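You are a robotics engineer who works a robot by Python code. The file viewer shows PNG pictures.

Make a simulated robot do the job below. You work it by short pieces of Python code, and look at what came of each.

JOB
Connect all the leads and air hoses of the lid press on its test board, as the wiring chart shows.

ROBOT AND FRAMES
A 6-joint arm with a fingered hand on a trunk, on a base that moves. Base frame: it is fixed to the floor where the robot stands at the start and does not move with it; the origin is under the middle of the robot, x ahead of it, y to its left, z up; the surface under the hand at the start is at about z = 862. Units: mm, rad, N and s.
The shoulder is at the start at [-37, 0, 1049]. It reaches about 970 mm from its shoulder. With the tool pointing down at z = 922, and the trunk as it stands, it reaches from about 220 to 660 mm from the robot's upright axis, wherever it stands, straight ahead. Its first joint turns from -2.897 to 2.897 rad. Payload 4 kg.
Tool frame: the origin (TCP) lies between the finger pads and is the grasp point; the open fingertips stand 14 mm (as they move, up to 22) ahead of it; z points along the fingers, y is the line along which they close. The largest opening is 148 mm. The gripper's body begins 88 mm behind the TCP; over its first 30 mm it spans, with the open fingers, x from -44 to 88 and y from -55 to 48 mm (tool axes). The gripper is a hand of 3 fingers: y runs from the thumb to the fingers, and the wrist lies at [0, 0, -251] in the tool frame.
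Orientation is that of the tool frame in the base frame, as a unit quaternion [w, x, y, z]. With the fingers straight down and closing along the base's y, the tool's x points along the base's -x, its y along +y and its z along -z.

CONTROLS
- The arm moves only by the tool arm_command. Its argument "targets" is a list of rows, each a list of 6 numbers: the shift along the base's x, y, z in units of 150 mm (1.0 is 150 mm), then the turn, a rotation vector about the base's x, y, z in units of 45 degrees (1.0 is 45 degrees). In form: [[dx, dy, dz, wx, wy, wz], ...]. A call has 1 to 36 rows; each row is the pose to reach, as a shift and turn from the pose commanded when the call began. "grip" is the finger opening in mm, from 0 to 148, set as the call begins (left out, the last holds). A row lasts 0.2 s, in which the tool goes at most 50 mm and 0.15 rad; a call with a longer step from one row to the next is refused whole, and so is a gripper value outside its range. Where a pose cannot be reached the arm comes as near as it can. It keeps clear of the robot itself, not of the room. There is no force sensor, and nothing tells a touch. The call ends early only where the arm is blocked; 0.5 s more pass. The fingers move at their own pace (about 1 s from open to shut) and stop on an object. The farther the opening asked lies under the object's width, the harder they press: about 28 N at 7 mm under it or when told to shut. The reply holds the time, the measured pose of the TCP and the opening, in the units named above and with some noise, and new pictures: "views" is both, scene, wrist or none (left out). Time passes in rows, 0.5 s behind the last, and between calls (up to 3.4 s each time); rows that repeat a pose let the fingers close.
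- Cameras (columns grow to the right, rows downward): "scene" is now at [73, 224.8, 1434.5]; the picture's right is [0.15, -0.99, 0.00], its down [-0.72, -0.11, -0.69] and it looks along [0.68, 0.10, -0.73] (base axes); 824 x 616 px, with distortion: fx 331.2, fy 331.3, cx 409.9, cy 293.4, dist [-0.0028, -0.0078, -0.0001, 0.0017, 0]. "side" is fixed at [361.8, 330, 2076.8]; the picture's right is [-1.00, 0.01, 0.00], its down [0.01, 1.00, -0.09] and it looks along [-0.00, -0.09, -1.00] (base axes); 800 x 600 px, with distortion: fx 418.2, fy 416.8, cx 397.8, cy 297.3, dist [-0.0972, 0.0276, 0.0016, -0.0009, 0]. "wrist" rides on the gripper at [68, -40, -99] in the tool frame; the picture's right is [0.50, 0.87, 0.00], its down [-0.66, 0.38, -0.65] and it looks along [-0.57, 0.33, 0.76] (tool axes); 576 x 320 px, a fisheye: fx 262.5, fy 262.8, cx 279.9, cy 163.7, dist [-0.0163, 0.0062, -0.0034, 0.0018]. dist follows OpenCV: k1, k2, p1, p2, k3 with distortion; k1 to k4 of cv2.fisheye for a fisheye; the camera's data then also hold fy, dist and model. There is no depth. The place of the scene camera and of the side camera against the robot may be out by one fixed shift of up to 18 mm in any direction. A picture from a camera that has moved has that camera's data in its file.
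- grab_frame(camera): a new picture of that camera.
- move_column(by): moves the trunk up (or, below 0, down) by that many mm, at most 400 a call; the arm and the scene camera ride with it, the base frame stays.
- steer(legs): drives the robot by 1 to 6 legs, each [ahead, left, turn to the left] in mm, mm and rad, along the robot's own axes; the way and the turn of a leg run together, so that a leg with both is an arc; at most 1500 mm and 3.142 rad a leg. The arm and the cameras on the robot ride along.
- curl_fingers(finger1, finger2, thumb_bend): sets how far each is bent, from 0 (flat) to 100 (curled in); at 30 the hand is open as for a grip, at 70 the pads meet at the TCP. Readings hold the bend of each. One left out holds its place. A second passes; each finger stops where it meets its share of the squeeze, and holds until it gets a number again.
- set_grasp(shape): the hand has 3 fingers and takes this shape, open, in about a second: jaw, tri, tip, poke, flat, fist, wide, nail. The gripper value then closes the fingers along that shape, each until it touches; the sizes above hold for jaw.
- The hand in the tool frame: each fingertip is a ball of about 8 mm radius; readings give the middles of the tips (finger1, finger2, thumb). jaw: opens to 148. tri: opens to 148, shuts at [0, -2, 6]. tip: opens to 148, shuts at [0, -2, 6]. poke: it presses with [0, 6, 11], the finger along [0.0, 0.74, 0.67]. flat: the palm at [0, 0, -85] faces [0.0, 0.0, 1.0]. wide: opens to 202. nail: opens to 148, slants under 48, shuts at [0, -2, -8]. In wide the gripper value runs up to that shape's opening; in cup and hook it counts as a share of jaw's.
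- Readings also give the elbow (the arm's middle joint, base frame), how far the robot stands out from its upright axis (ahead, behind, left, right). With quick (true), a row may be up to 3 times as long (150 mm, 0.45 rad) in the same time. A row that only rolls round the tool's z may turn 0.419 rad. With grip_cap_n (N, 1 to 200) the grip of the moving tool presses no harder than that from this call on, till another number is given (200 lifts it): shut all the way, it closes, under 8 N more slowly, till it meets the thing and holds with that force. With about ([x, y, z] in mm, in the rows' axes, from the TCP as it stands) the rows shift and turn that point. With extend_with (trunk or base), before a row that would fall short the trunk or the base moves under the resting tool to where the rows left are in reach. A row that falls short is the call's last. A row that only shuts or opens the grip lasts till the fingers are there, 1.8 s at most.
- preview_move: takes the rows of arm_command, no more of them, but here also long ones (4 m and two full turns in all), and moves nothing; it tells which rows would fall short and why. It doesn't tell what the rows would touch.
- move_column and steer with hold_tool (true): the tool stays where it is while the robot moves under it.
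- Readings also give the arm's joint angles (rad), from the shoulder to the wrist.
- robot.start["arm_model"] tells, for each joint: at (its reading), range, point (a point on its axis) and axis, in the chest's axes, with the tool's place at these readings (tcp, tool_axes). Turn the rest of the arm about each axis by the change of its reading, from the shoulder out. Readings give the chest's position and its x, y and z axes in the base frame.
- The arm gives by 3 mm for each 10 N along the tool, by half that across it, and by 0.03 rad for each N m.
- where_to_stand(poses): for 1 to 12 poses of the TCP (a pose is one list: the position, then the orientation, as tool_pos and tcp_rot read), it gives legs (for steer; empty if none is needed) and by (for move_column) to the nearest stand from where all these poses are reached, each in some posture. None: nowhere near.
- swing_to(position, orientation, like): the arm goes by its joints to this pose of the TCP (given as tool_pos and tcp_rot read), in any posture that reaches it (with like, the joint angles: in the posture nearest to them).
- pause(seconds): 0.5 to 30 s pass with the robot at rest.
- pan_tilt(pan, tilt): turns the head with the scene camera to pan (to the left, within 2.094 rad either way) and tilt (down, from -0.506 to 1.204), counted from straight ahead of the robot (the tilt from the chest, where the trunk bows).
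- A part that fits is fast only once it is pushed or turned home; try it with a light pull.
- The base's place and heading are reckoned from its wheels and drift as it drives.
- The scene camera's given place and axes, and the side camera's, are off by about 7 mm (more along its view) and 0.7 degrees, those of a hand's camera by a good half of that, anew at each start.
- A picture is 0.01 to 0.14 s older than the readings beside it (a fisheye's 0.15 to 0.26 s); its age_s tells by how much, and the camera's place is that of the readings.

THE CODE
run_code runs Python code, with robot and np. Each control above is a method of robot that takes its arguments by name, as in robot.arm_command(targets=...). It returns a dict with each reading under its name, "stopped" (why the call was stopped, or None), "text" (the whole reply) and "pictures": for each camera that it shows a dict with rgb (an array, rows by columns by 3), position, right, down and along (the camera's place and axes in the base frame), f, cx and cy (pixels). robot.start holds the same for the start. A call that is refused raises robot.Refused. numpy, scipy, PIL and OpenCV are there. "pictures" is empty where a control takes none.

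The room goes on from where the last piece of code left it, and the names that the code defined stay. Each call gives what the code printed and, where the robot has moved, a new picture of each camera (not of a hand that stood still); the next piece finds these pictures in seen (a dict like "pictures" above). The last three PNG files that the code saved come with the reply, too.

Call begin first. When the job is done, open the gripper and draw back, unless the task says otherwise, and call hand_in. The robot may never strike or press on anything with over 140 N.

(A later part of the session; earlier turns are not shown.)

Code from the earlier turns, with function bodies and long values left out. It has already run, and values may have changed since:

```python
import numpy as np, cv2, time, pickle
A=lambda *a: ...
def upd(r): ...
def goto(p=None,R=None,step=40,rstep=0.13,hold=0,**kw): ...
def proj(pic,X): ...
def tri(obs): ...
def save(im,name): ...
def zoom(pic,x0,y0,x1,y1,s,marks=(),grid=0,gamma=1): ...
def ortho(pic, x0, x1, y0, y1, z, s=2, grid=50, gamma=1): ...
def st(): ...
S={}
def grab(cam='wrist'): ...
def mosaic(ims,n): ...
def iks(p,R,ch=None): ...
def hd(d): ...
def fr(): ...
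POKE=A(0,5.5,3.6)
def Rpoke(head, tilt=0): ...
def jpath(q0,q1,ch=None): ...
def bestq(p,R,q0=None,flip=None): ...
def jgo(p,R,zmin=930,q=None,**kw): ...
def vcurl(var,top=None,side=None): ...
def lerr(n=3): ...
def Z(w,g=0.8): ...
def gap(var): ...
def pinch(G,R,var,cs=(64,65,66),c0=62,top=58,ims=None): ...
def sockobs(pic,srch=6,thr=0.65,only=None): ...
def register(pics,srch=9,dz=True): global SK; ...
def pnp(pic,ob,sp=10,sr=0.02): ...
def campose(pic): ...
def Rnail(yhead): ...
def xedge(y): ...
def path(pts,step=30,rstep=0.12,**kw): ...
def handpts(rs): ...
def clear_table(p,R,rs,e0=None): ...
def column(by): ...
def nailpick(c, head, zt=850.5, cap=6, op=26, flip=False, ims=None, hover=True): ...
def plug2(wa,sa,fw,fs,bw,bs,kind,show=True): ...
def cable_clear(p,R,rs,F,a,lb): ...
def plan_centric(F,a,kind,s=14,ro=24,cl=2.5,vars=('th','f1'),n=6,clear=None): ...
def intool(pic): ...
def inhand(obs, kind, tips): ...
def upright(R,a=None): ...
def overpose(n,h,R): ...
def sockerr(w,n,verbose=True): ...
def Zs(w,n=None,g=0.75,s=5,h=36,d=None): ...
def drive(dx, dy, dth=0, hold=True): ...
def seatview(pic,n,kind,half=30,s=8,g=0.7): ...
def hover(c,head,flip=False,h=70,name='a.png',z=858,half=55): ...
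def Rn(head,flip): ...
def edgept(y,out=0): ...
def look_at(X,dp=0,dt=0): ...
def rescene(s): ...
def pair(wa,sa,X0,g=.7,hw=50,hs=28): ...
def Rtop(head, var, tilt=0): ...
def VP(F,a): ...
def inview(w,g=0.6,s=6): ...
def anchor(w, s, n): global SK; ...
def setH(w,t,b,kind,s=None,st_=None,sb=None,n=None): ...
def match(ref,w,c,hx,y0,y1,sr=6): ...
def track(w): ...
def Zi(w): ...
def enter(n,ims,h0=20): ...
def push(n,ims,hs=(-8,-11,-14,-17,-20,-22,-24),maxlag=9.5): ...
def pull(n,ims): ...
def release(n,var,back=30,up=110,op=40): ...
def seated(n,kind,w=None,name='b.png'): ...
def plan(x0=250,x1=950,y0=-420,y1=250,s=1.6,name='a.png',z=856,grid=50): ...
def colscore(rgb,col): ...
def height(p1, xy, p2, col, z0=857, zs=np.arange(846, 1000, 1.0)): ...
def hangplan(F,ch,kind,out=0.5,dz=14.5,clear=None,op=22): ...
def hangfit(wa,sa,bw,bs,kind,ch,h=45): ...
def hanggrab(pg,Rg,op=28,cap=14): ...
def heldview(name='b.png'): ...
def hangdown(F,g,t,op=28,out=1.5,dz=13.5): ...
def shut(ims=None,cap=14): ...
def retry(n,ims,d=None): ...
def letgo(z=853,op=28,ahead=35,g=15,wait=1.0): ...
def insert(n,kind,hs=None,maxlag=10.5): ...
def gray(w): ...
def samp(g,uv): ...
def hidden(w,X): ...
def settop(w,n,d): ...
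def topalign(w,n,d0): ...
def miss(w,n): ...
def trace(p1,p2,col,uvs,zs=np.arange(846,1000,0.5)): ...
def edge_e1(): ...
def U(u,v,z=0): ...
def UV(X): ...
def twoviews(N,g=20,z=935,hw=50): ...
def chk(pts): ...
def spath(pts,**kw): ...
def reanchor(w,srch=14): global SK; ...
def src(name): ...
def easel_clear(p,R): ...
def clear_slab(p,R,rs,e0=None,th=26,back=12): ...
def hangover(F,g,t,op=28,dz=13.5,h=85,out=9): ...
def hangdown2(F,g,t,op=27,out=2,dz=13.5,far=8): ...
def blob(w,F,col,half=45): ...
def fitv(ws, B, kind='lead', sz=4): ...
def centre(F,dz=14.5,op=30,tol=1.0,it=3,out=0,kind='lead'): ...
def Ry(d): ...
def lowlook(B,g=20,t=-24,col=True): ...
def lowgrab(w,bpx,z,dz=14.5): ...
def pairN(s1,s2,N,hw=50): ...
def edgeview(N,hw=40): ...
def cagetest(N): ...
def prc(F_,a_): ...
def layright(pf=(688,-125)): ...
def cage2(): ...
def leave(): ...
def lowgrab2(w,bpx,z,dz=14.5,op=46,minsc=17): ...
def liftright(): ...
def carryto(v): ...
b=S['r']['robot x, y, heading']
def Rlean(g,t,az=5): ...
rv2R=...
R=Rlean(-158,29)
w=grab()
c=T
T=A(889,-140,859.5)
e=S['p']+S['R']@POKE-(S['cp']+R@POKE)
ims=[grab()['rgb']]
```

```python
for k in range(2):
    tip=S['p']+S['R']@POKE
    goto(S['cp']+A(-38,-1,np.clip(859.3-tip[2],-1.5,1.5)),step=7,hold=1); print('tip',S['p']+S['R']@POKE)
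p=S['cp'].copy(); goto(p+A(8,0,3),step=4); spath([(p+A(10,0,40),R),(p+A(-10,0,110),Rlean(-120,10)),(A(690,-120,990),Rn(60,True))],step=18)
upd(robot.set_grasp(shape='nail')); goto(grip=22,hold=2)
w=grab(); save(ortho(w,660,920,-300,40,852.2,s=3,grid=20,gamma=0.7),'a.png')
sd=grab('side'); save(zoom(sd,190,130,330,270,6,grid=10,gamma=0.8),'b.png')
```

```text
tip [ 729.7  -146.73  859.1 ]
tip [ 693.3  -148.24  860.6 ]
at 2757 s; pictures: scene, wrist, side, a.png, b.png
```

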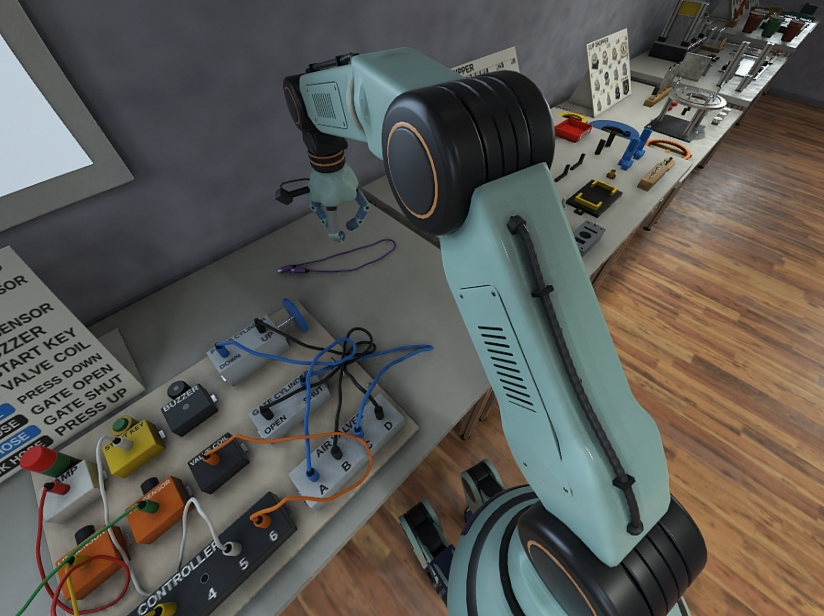

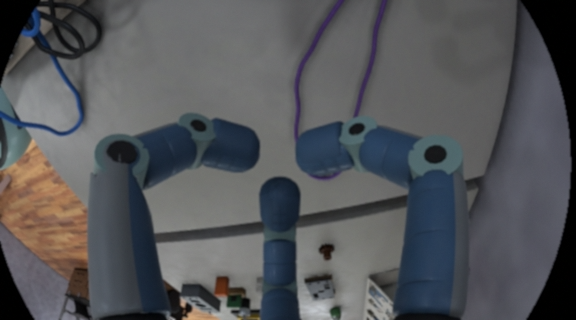

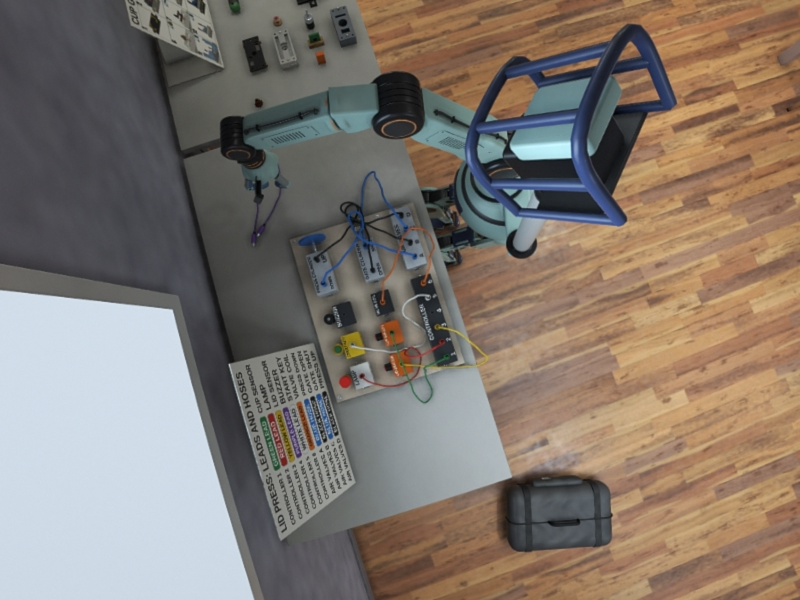

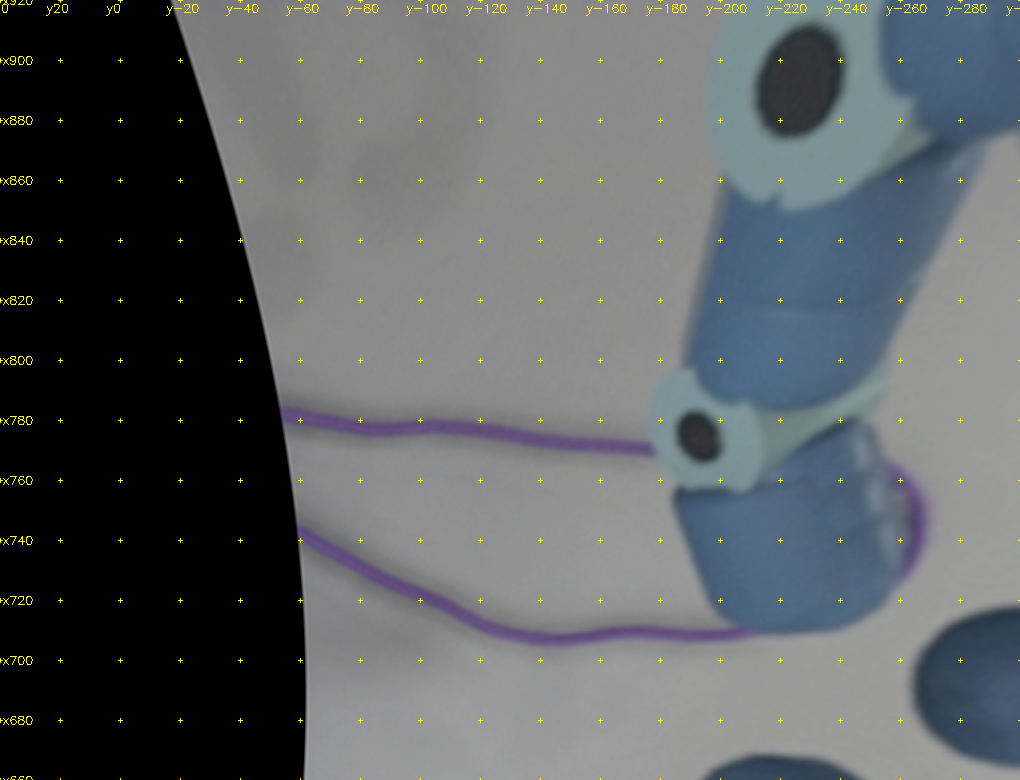

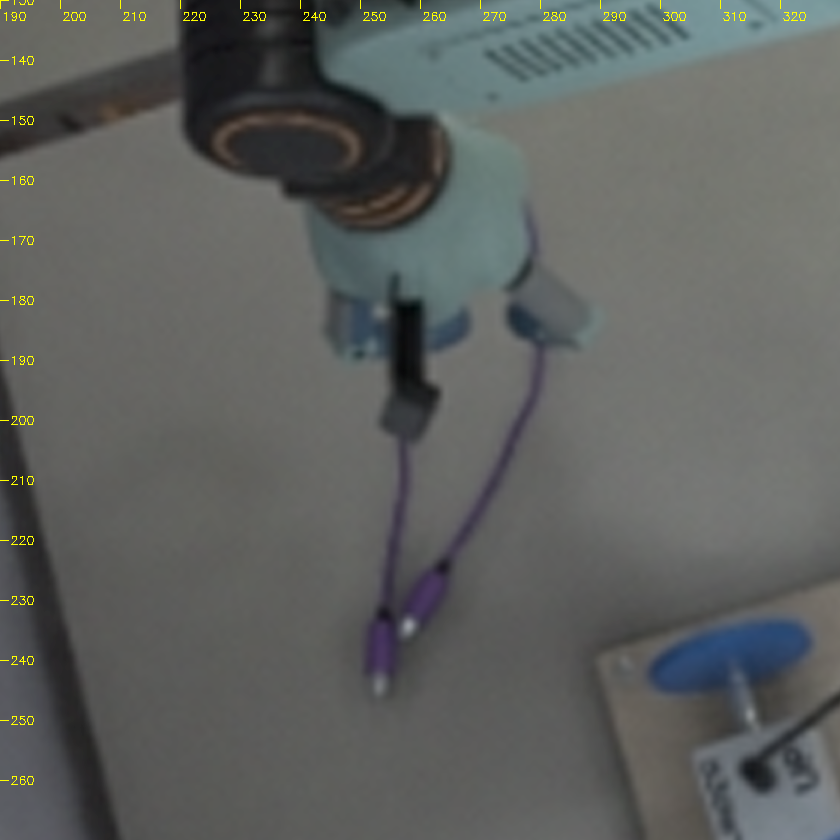

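```python
w=hover(A(718,-108,852.2),63,True,h=55,z=852.2,half=75)
```

```text
at 2758 s; pictures: scene, wrist, side, a.png
```

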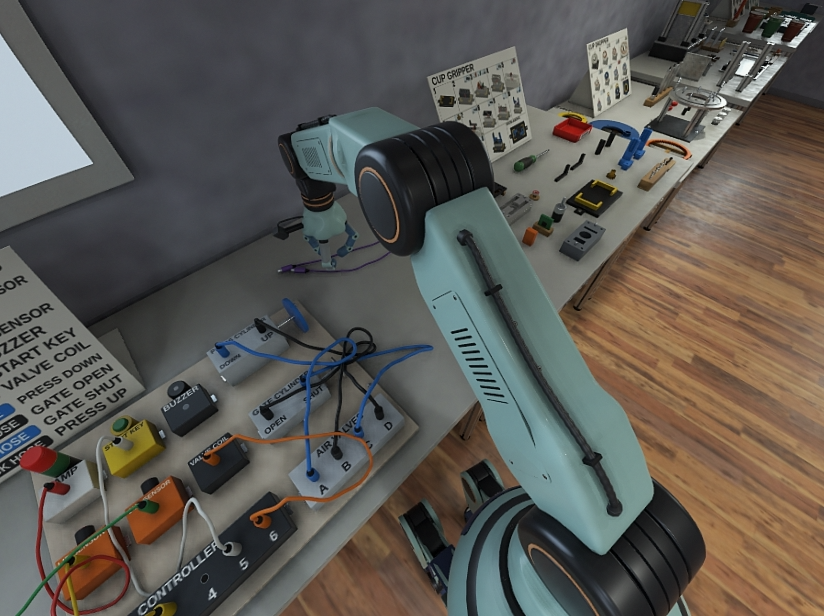

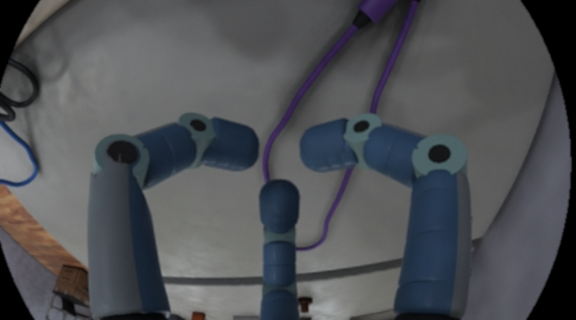

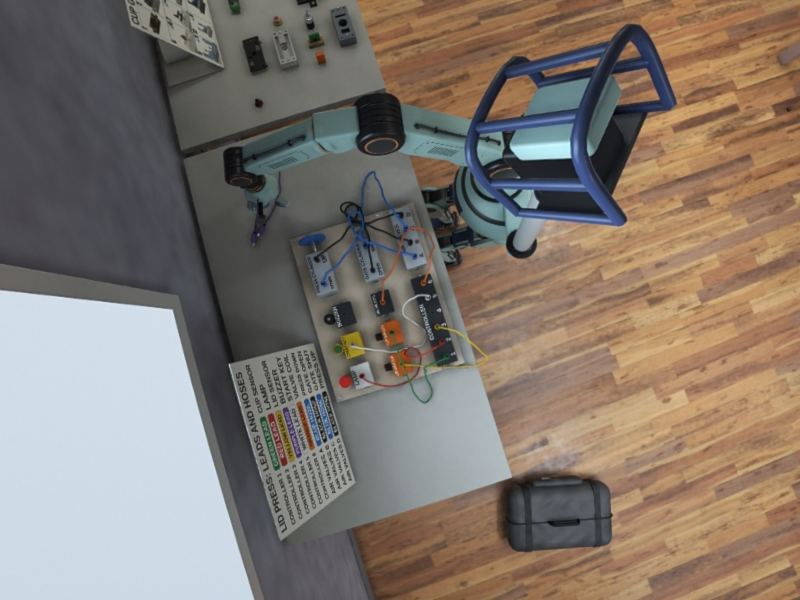

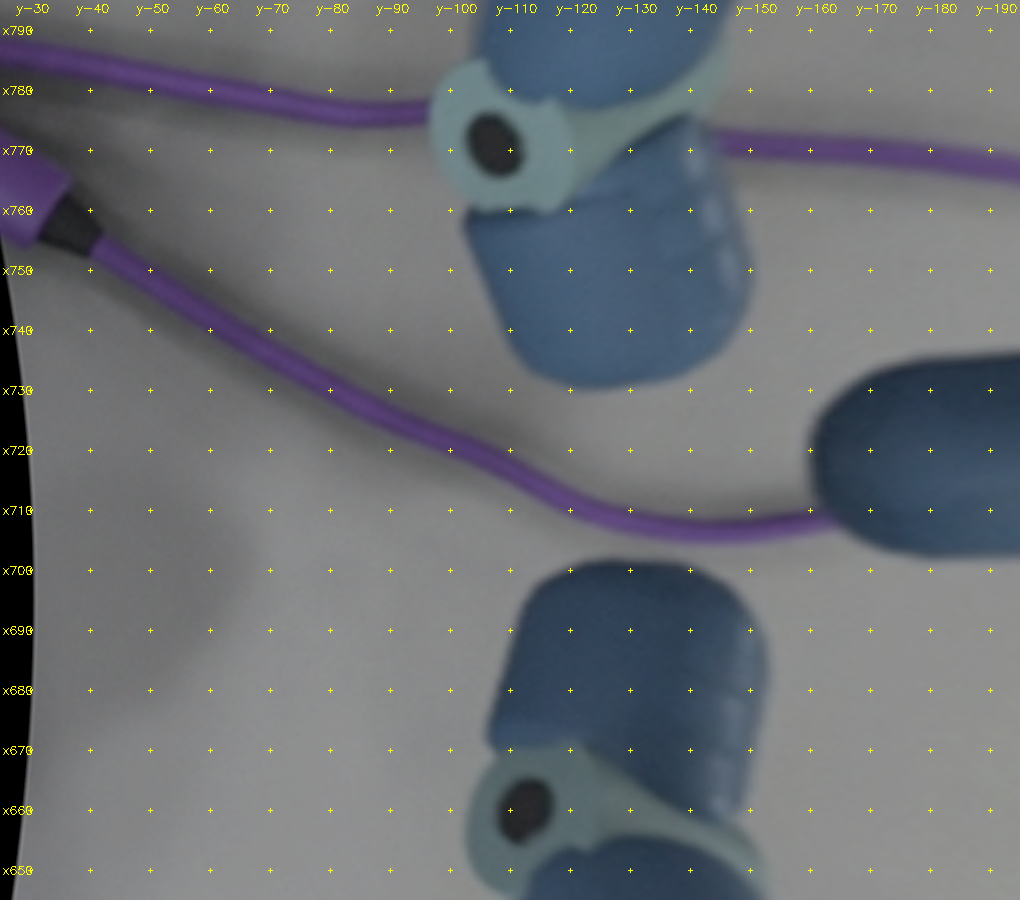

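```python
ims=[]; nailpick(A(717,-110),63,zt=848,flip=True,op=20,cap=7,ims=ims)
goto(S['cp']+A(0,0,24),step=8,hold=2); ims.append(Z(grab())); fr(); save(mosaic(ims,3),'a.png')
```

```text
e [-0.38  0.28 -0.17] down [-0.31  0.04  0.9 ]
r [17.07 18.65 18.8 ] z [-7.7 -7.5 -8.1] bend [70.0, 70.0, 58.0] world z [856.57 856.35 857.08]
width 0.3
r [9.48 7.75 7.8 ] z [-6.7 -6.9 -6.8] bend [74.0, 74.0, 64.0] world z [856.56 856.8  856.73]
r [9.48 7.75 7.8 ] z [-6.7 -6.9 -6.8] bend [74.0, 74.0, 64.0] world z [880.16 880.4  880.33]
at 2765 s; pictures: scene, wrist, side, a.png
```

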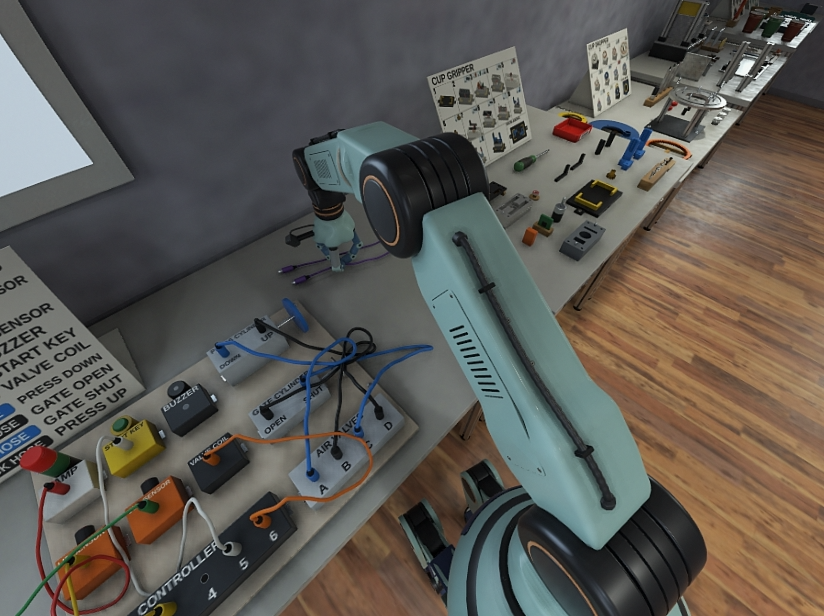

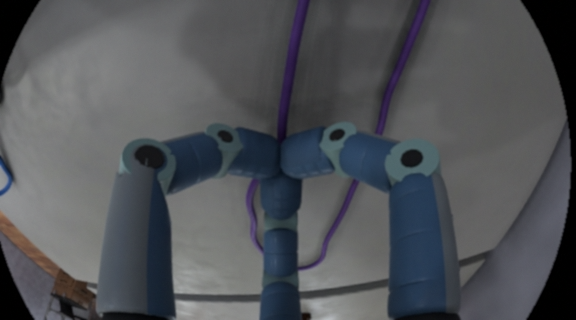

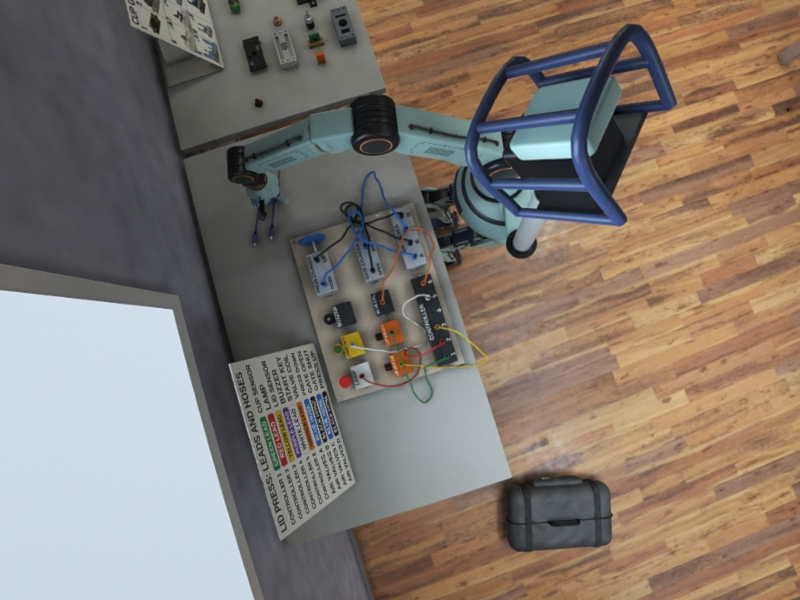

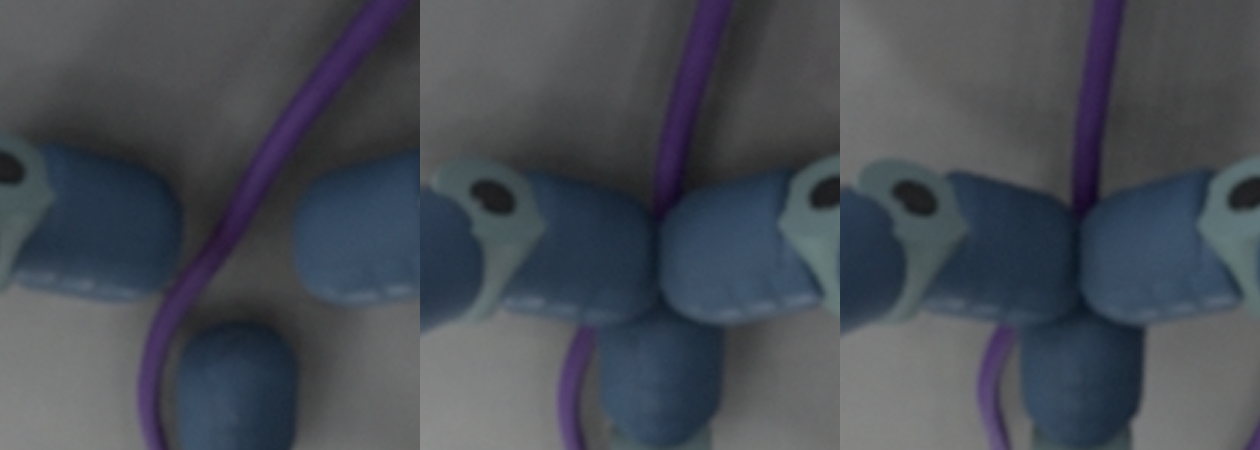

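```python
R1=Rn(17,True)
spath([(A(708,-120,980),Rn(55,True)),(A(695,-150,1110),R1),(A(665,-170,1220),Ry(-12)@R1),(A(630,-175,1300),Ry(-22)@R1)],step=12); goto(hold=2)
sd=grab('side'); save(zoom(sd,190,40,400,270,4,grid=20,gamma=0.8),'b.png')
b=S['r']['robot x, y, heading']; drive(30-b[0],-120-b[1],hold=False)
spath([(A(485,-190,1370),Ry(-28)@R1)],step=12); goto(hold=3); fr(); print(S['p'])
s=grab('scene'); sd=grab('side'); sA,sdA=s,sd
```

```text
[31.6, -126.1, -0.001] [550.3, -155.8, 1301.0] [0.089, 0.103, 0.0, 0.99, 0.047, 1.485, 1.194]
r [9.48 7.75 7.8 ] z [-6.7 -6.9 -6.8] bend [74.0, 74.0, 64.0] world z [1380.42 1373.82 1375.01]
[ 484.7 -190.  1370.2]
at 2781 s; pictures: scene, wrist, side, b.png
```

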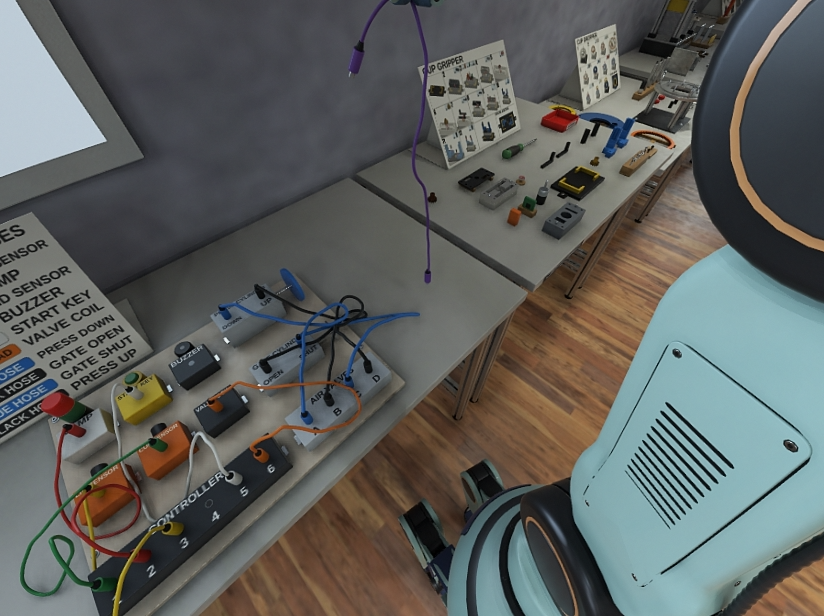

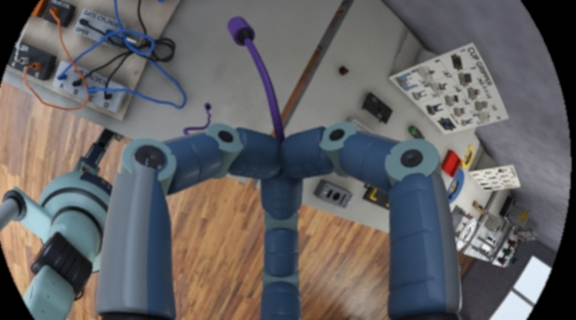

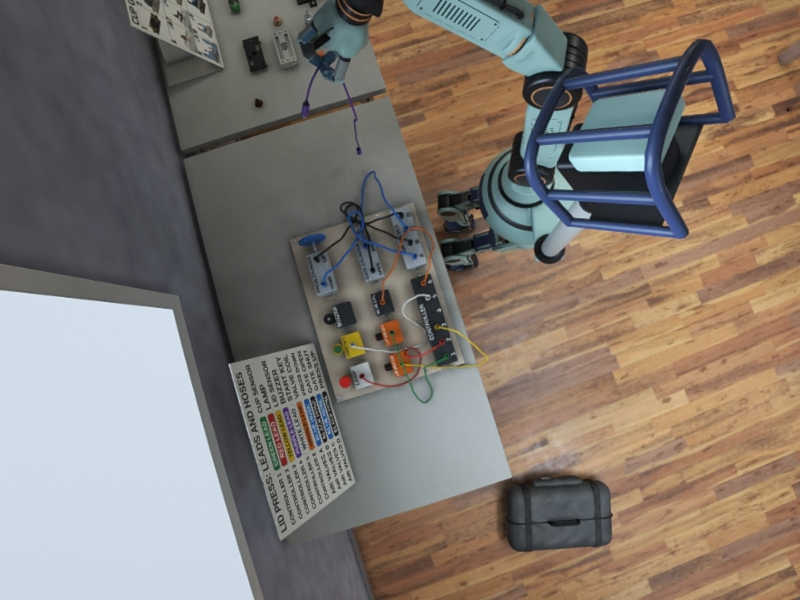

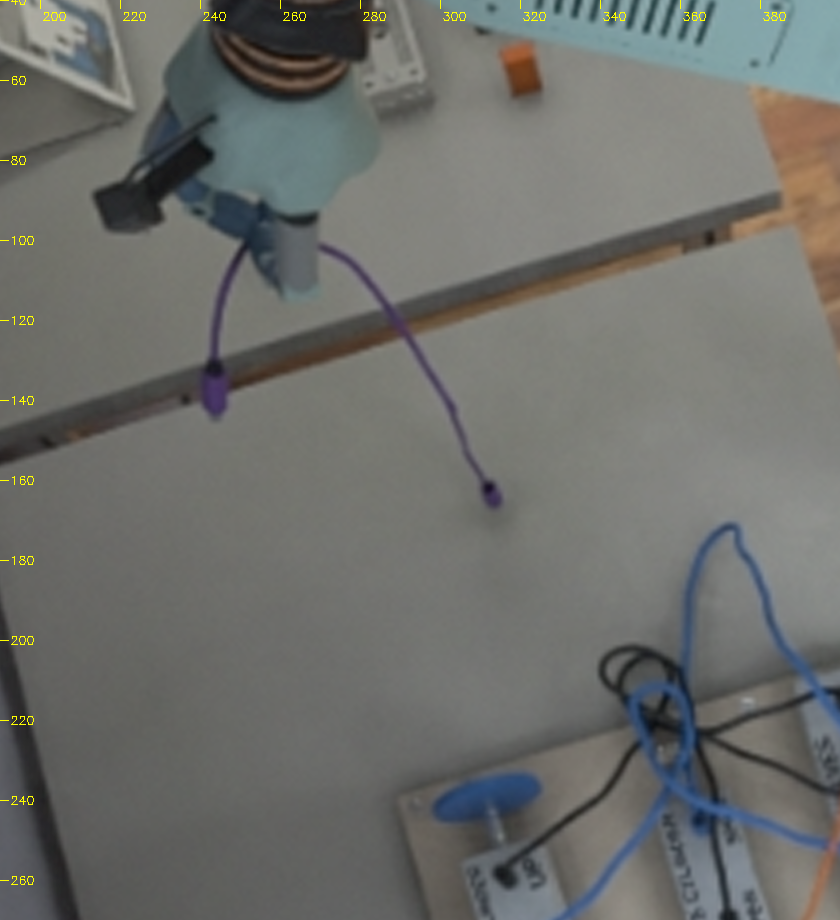

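```python
drive(0,-55,hold=False); drive(-235,0,hold=False); print(S['p'])
layright(pf=(668,-135))
s=grab('scene'); save(zoom(s,460,360,520,430,11,grid=10,gamma=0.7),'a.png')
```

```text
[32.5, -179.2, -0.002] [482.8, -245.7, 1370.5] [0.244, -0.073, 0.0, 1.045, 0.15, 1.515, 1.07]
[-199.3, -179.3, 0.006] [251.7, -245.4, 1368.6] [0.244, -0.073, 0.0, 1.045, 0.15, 1.515, 1.07]
[ 251.7 -245.4 1368.6]
[-3.0, -129.4, -0.01] [404.9, -211.3, 1069.4] [0.199, 0.035, 0.0, 1.71, 0.04, 1.22, 1.363]
[103.9, -131.4, 0.001] [517.9, -178.2, 1021.0] [0.108, 0.072, 0.0, 1.803, 0.019, 1.082, 1.457]
at 2814 s; pictures: scene, wrist, side, b.png, a.png
```

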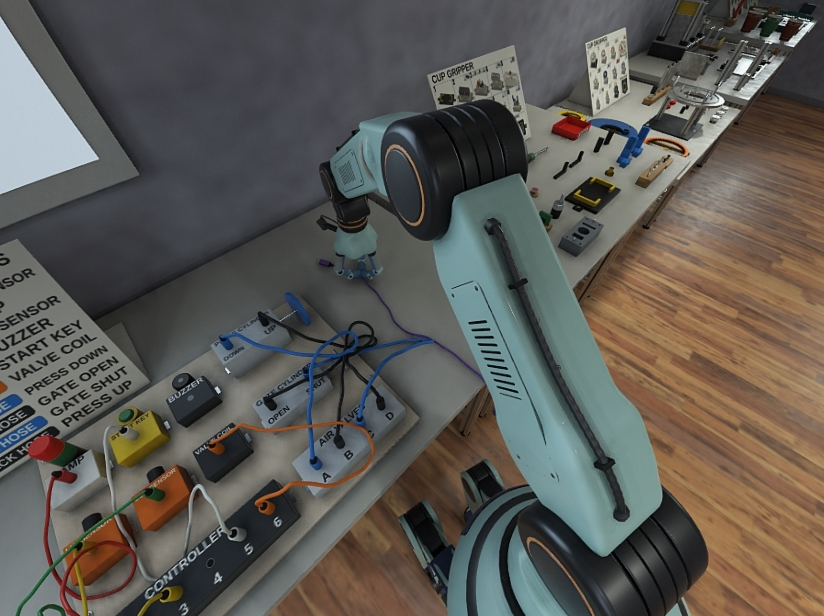

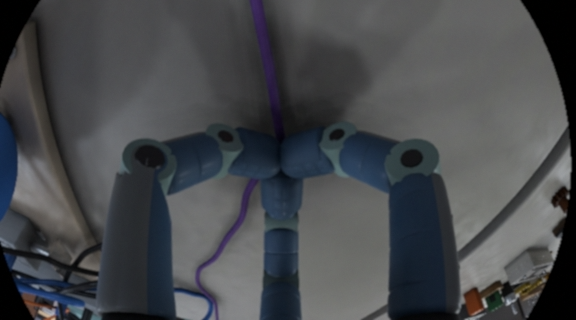

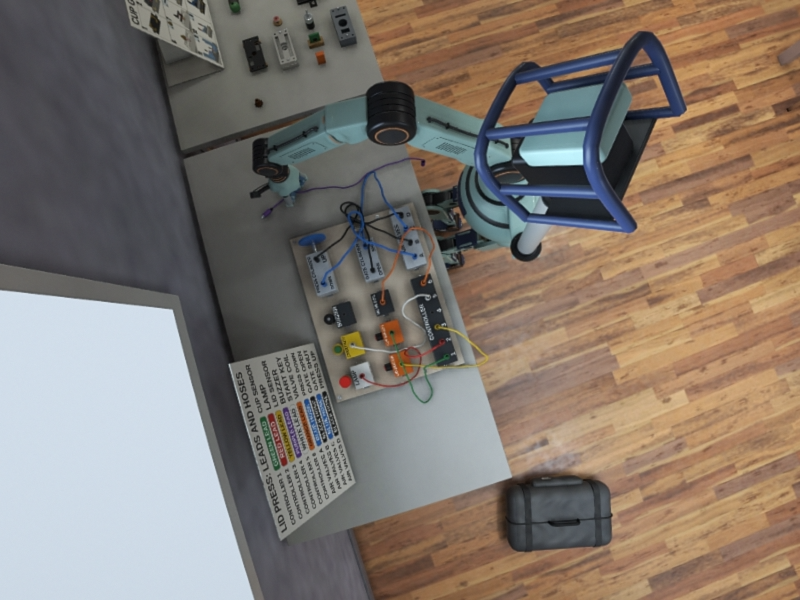

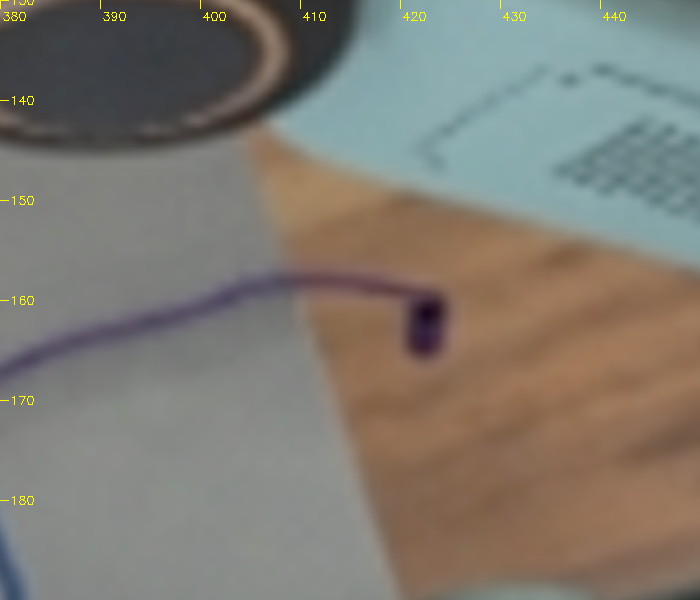

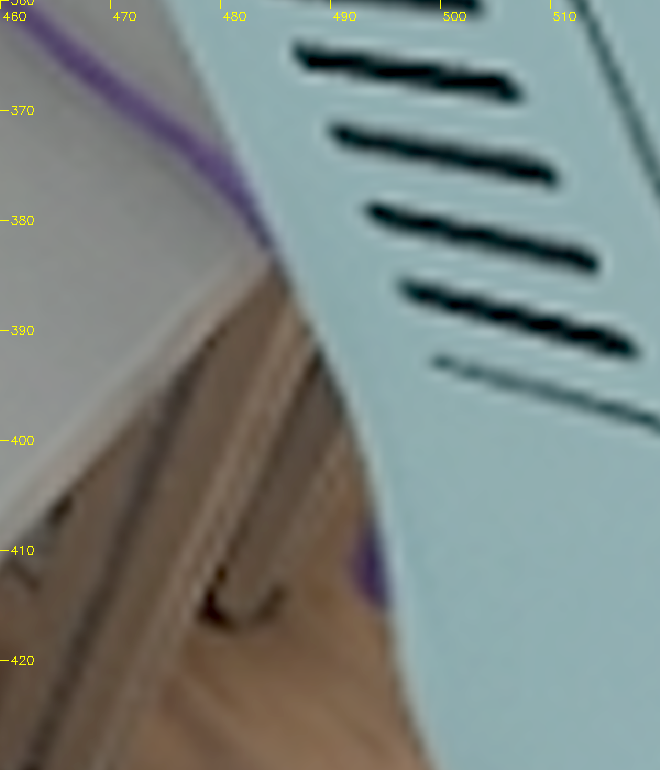

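```python
goto(S['cp']+A(11,2,0),step=4,hold=2)
cage2()
```

```text
at 2823 s; pictures: scene, wrist, side, a.png, b.png
```

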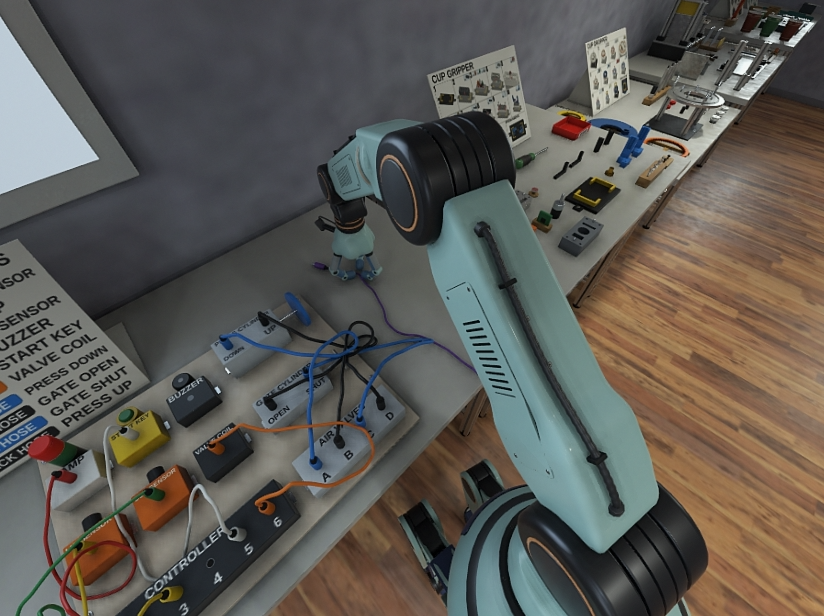

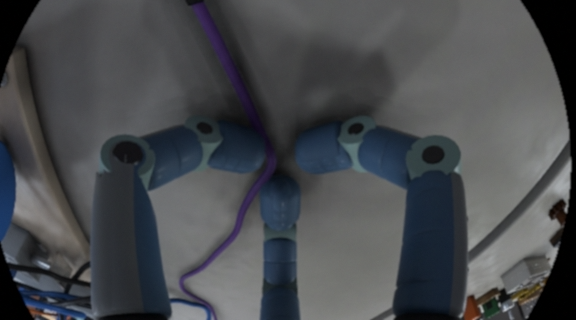

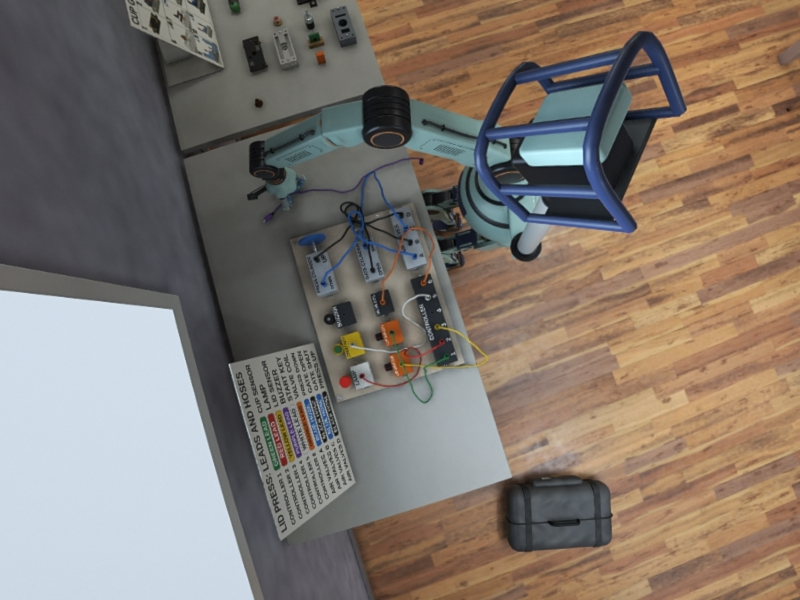

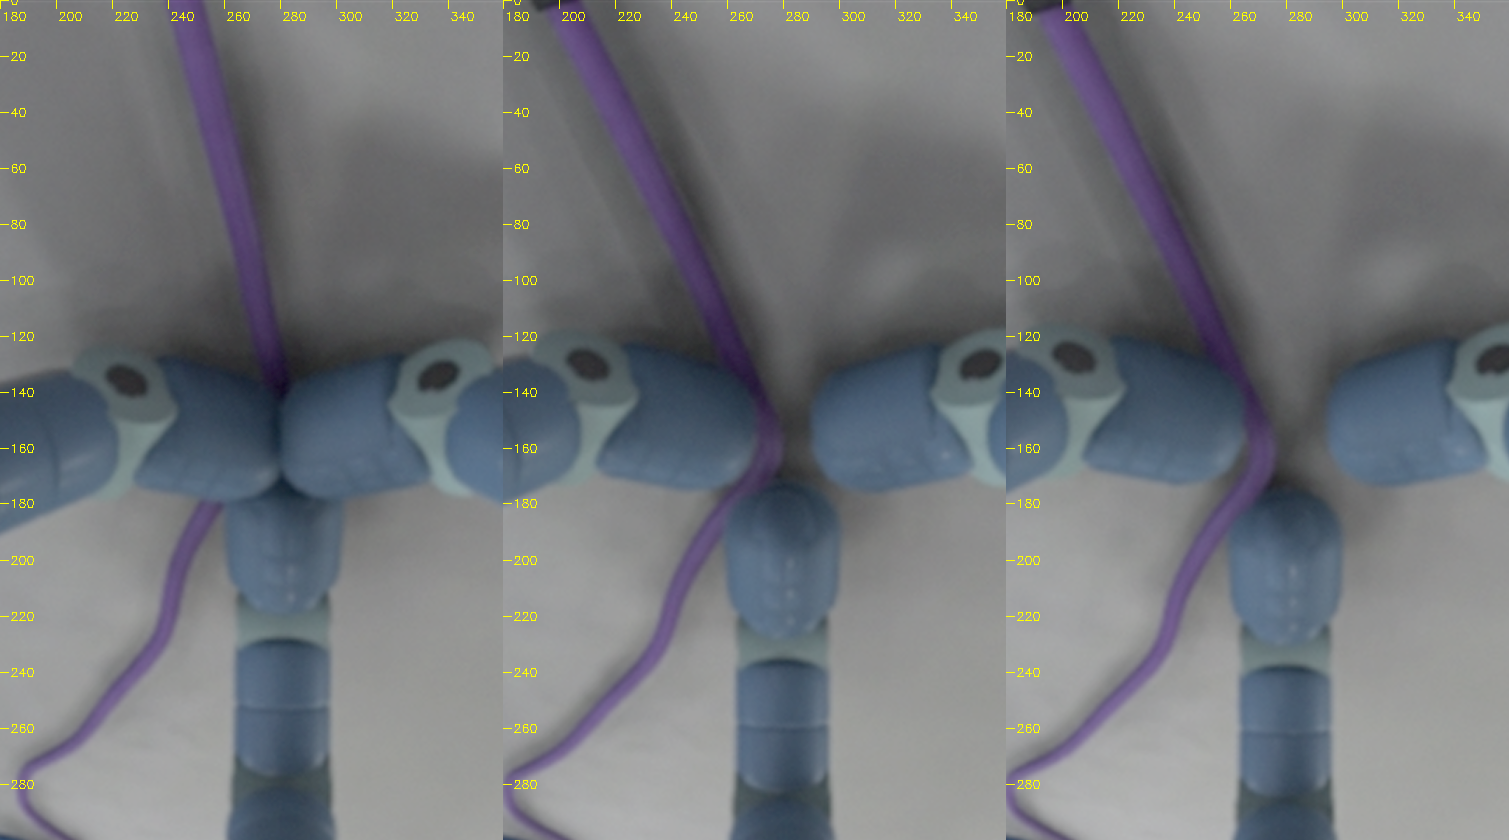

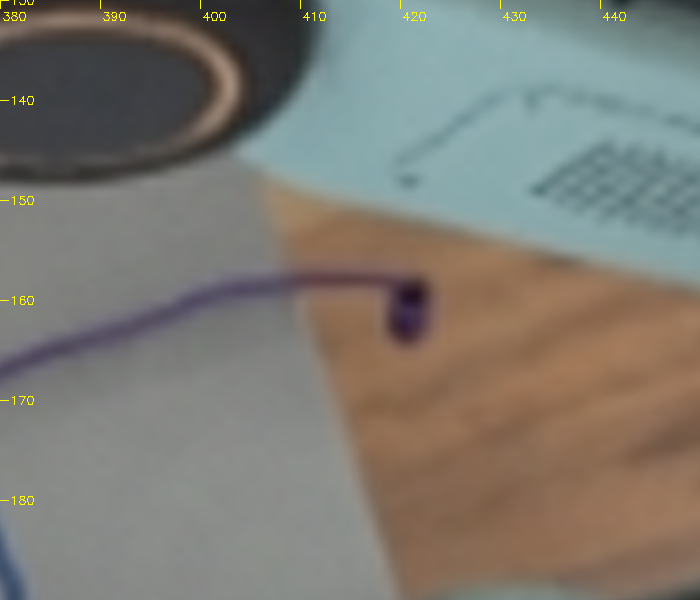

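```python
p=S['cp'].copy(); goto(grip=22,hold=3); goto(p+A(0,0,10),step=3,hold=2); upd(robot.pause(seconds=2))
s1,s2=leave()
sd=grab('side'); save(zoom(sd,380,130,450,190,10,grid=10,gamma=0.8),'b.png')
```

```text
[-233.5, -217.0, -0.004] [145.5, -289.1, 1061.4] [0.241, -0.14, 0.0, 1.969, 0.155, 0.991, -0.611]
at 2839 s; pictures: scene, wrist, side, a.png, b.png
```

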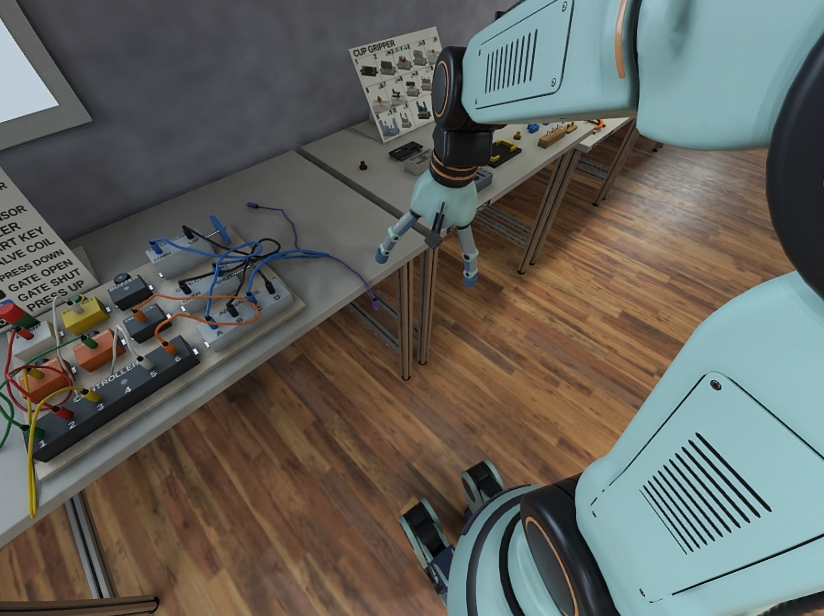

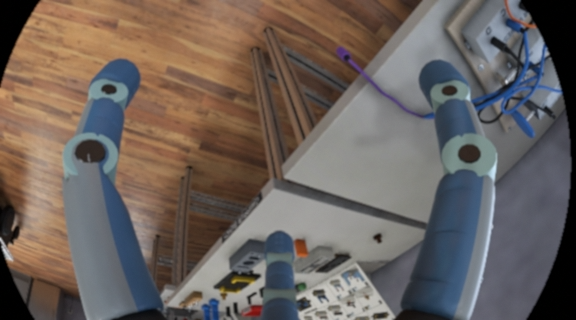

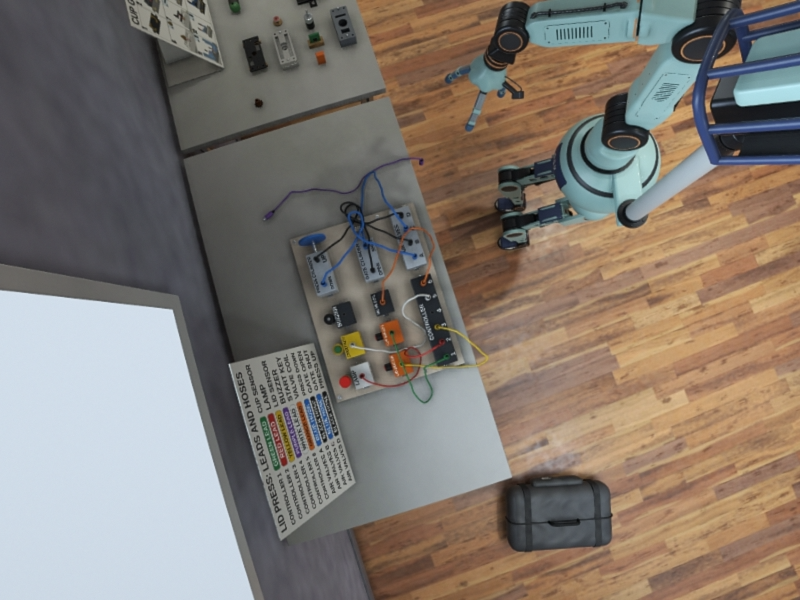

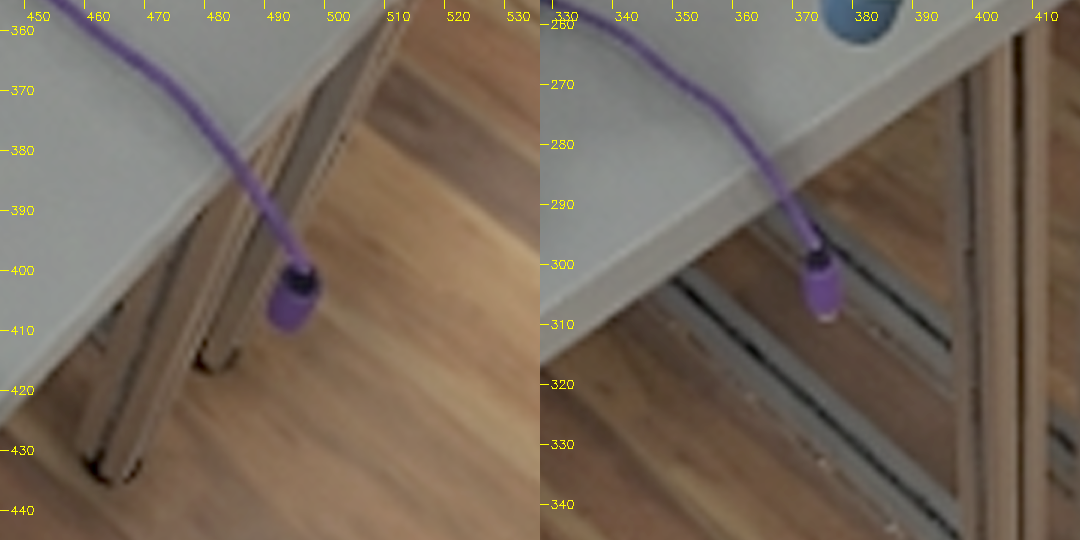

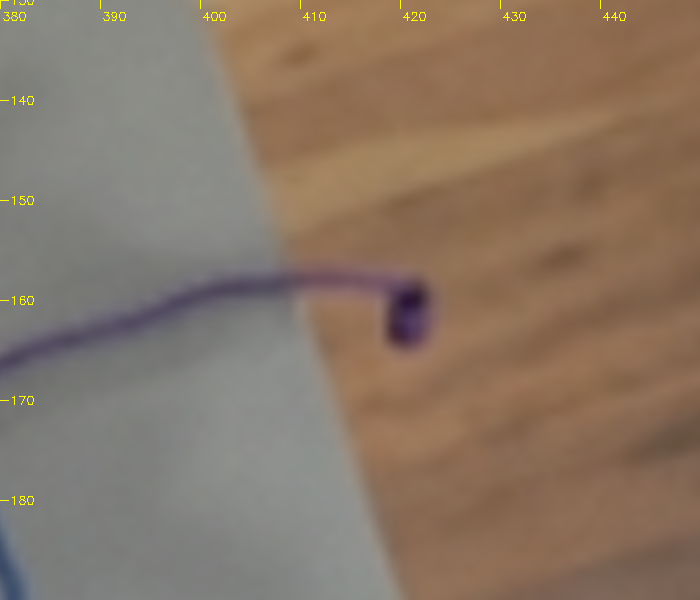

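```python
r=tri([(s1,(496,402.8)),(s2,(374.5,300.3))]); print(r); B=r[0]; print(UV(B))
w=grab(); print(proj(w,B)); B=B+A(0,-3,-2)
w=lowlook(B,g=12,t=-12,col=False)
```

```text
(array([ 269.16, -219.89,  825.69]), array([0.4, 0.4]))
[ -53.2 -288.3  825.7]
[[350.58  52.6 ]]
uv [ -54.1 -291.2  823.7] clear 27.1
[array([ 0.02,  0.46,  1.88,  0.13,  0.42, -0.35]), array([ 0.06,  0.32,  2.06,  0.18,  0.39, -0.44])]
at 2843 s; pictures: scene, wrist, side, a.png
```

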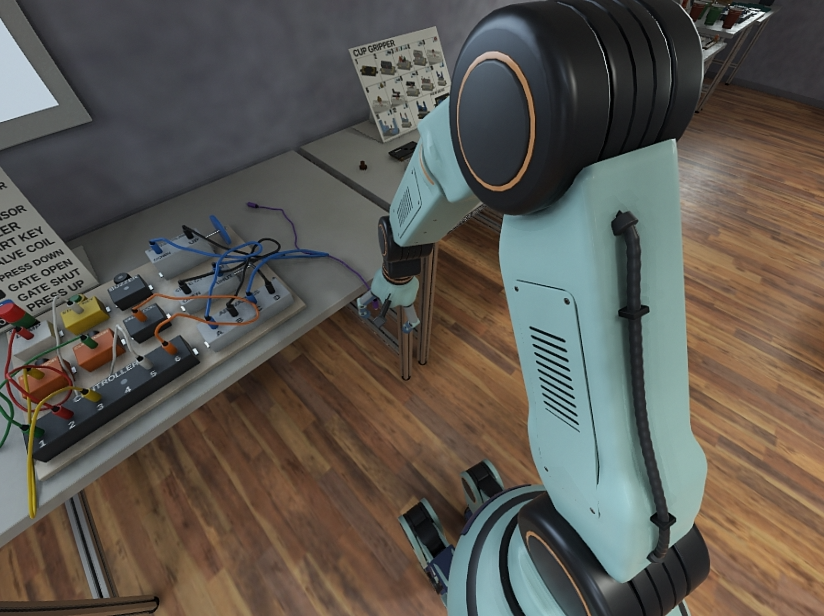

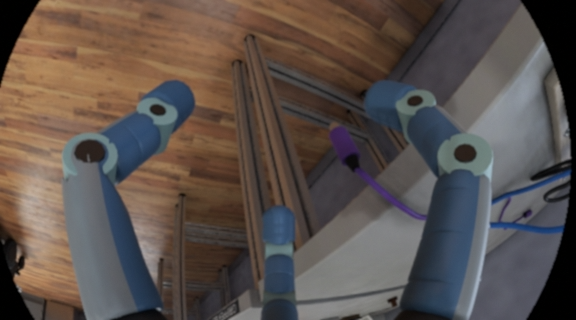

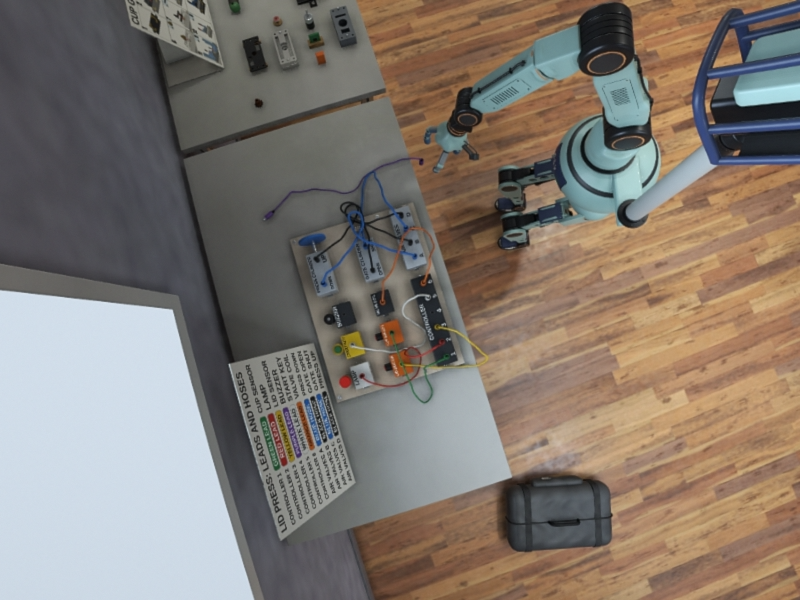

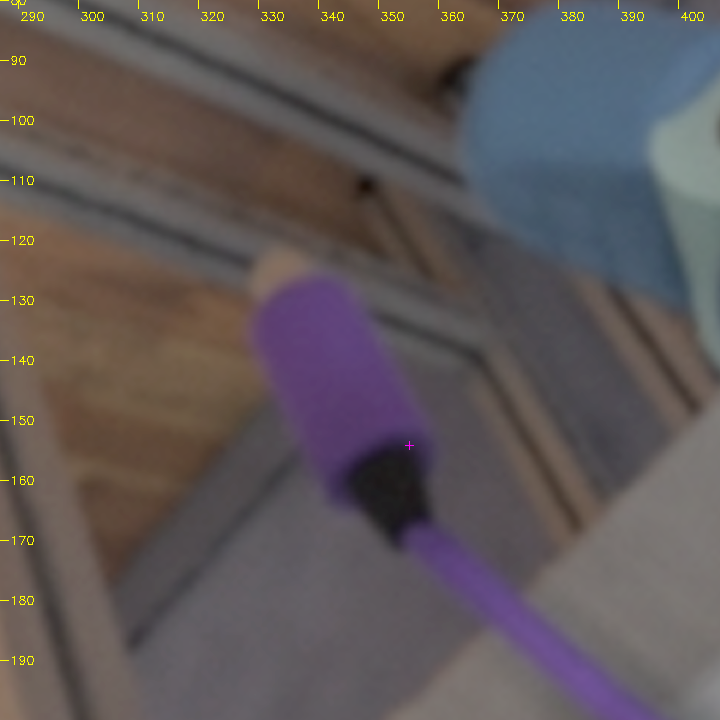

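```python
w_first=w
F=lowgrab2(w,(350.3,157.6),821,op=32,minsc=14); print(S['p']-S['cp'])
```

```text
[ 273.01 -228.22  795.09] 23 [ -51.9 -297.4  795.1]
clear 24.1
30 [ 271.95 -226.81  798.12] 25 tool [ 2.78 29.01 12.77]
12 [ 273.39 -228.49  795.59] 24 tool [-0.34 13.24  9.1 ]
4 [ 276.11 -229.92  792.95] 23 tool [-2.45  4.46 10.33]
0 [ 274.23 -228.53  794.55] 25 tool [ 2.02 -1.75  3.55]
0 [ 276.21 -229.57  791.34] 25 tool [-1.02  0.47  7.53]
r [13.84 12.77 10.6 ] z [5.3 6.  5.9] bend [67.0, 67.0, 68.0] world z [809.26 808.37 805.  ]
r [13.84 12.68  9.  ] z [5.3 5.4 5.1] bend [68.0, 68.0, 68.0] world z [809.26 809.06 806.12]
r 11.839333333333334
[ 0.43  0.22 -2.09]
at 2854 s; pictures: scene, wrist, side, a.png, b.png
```

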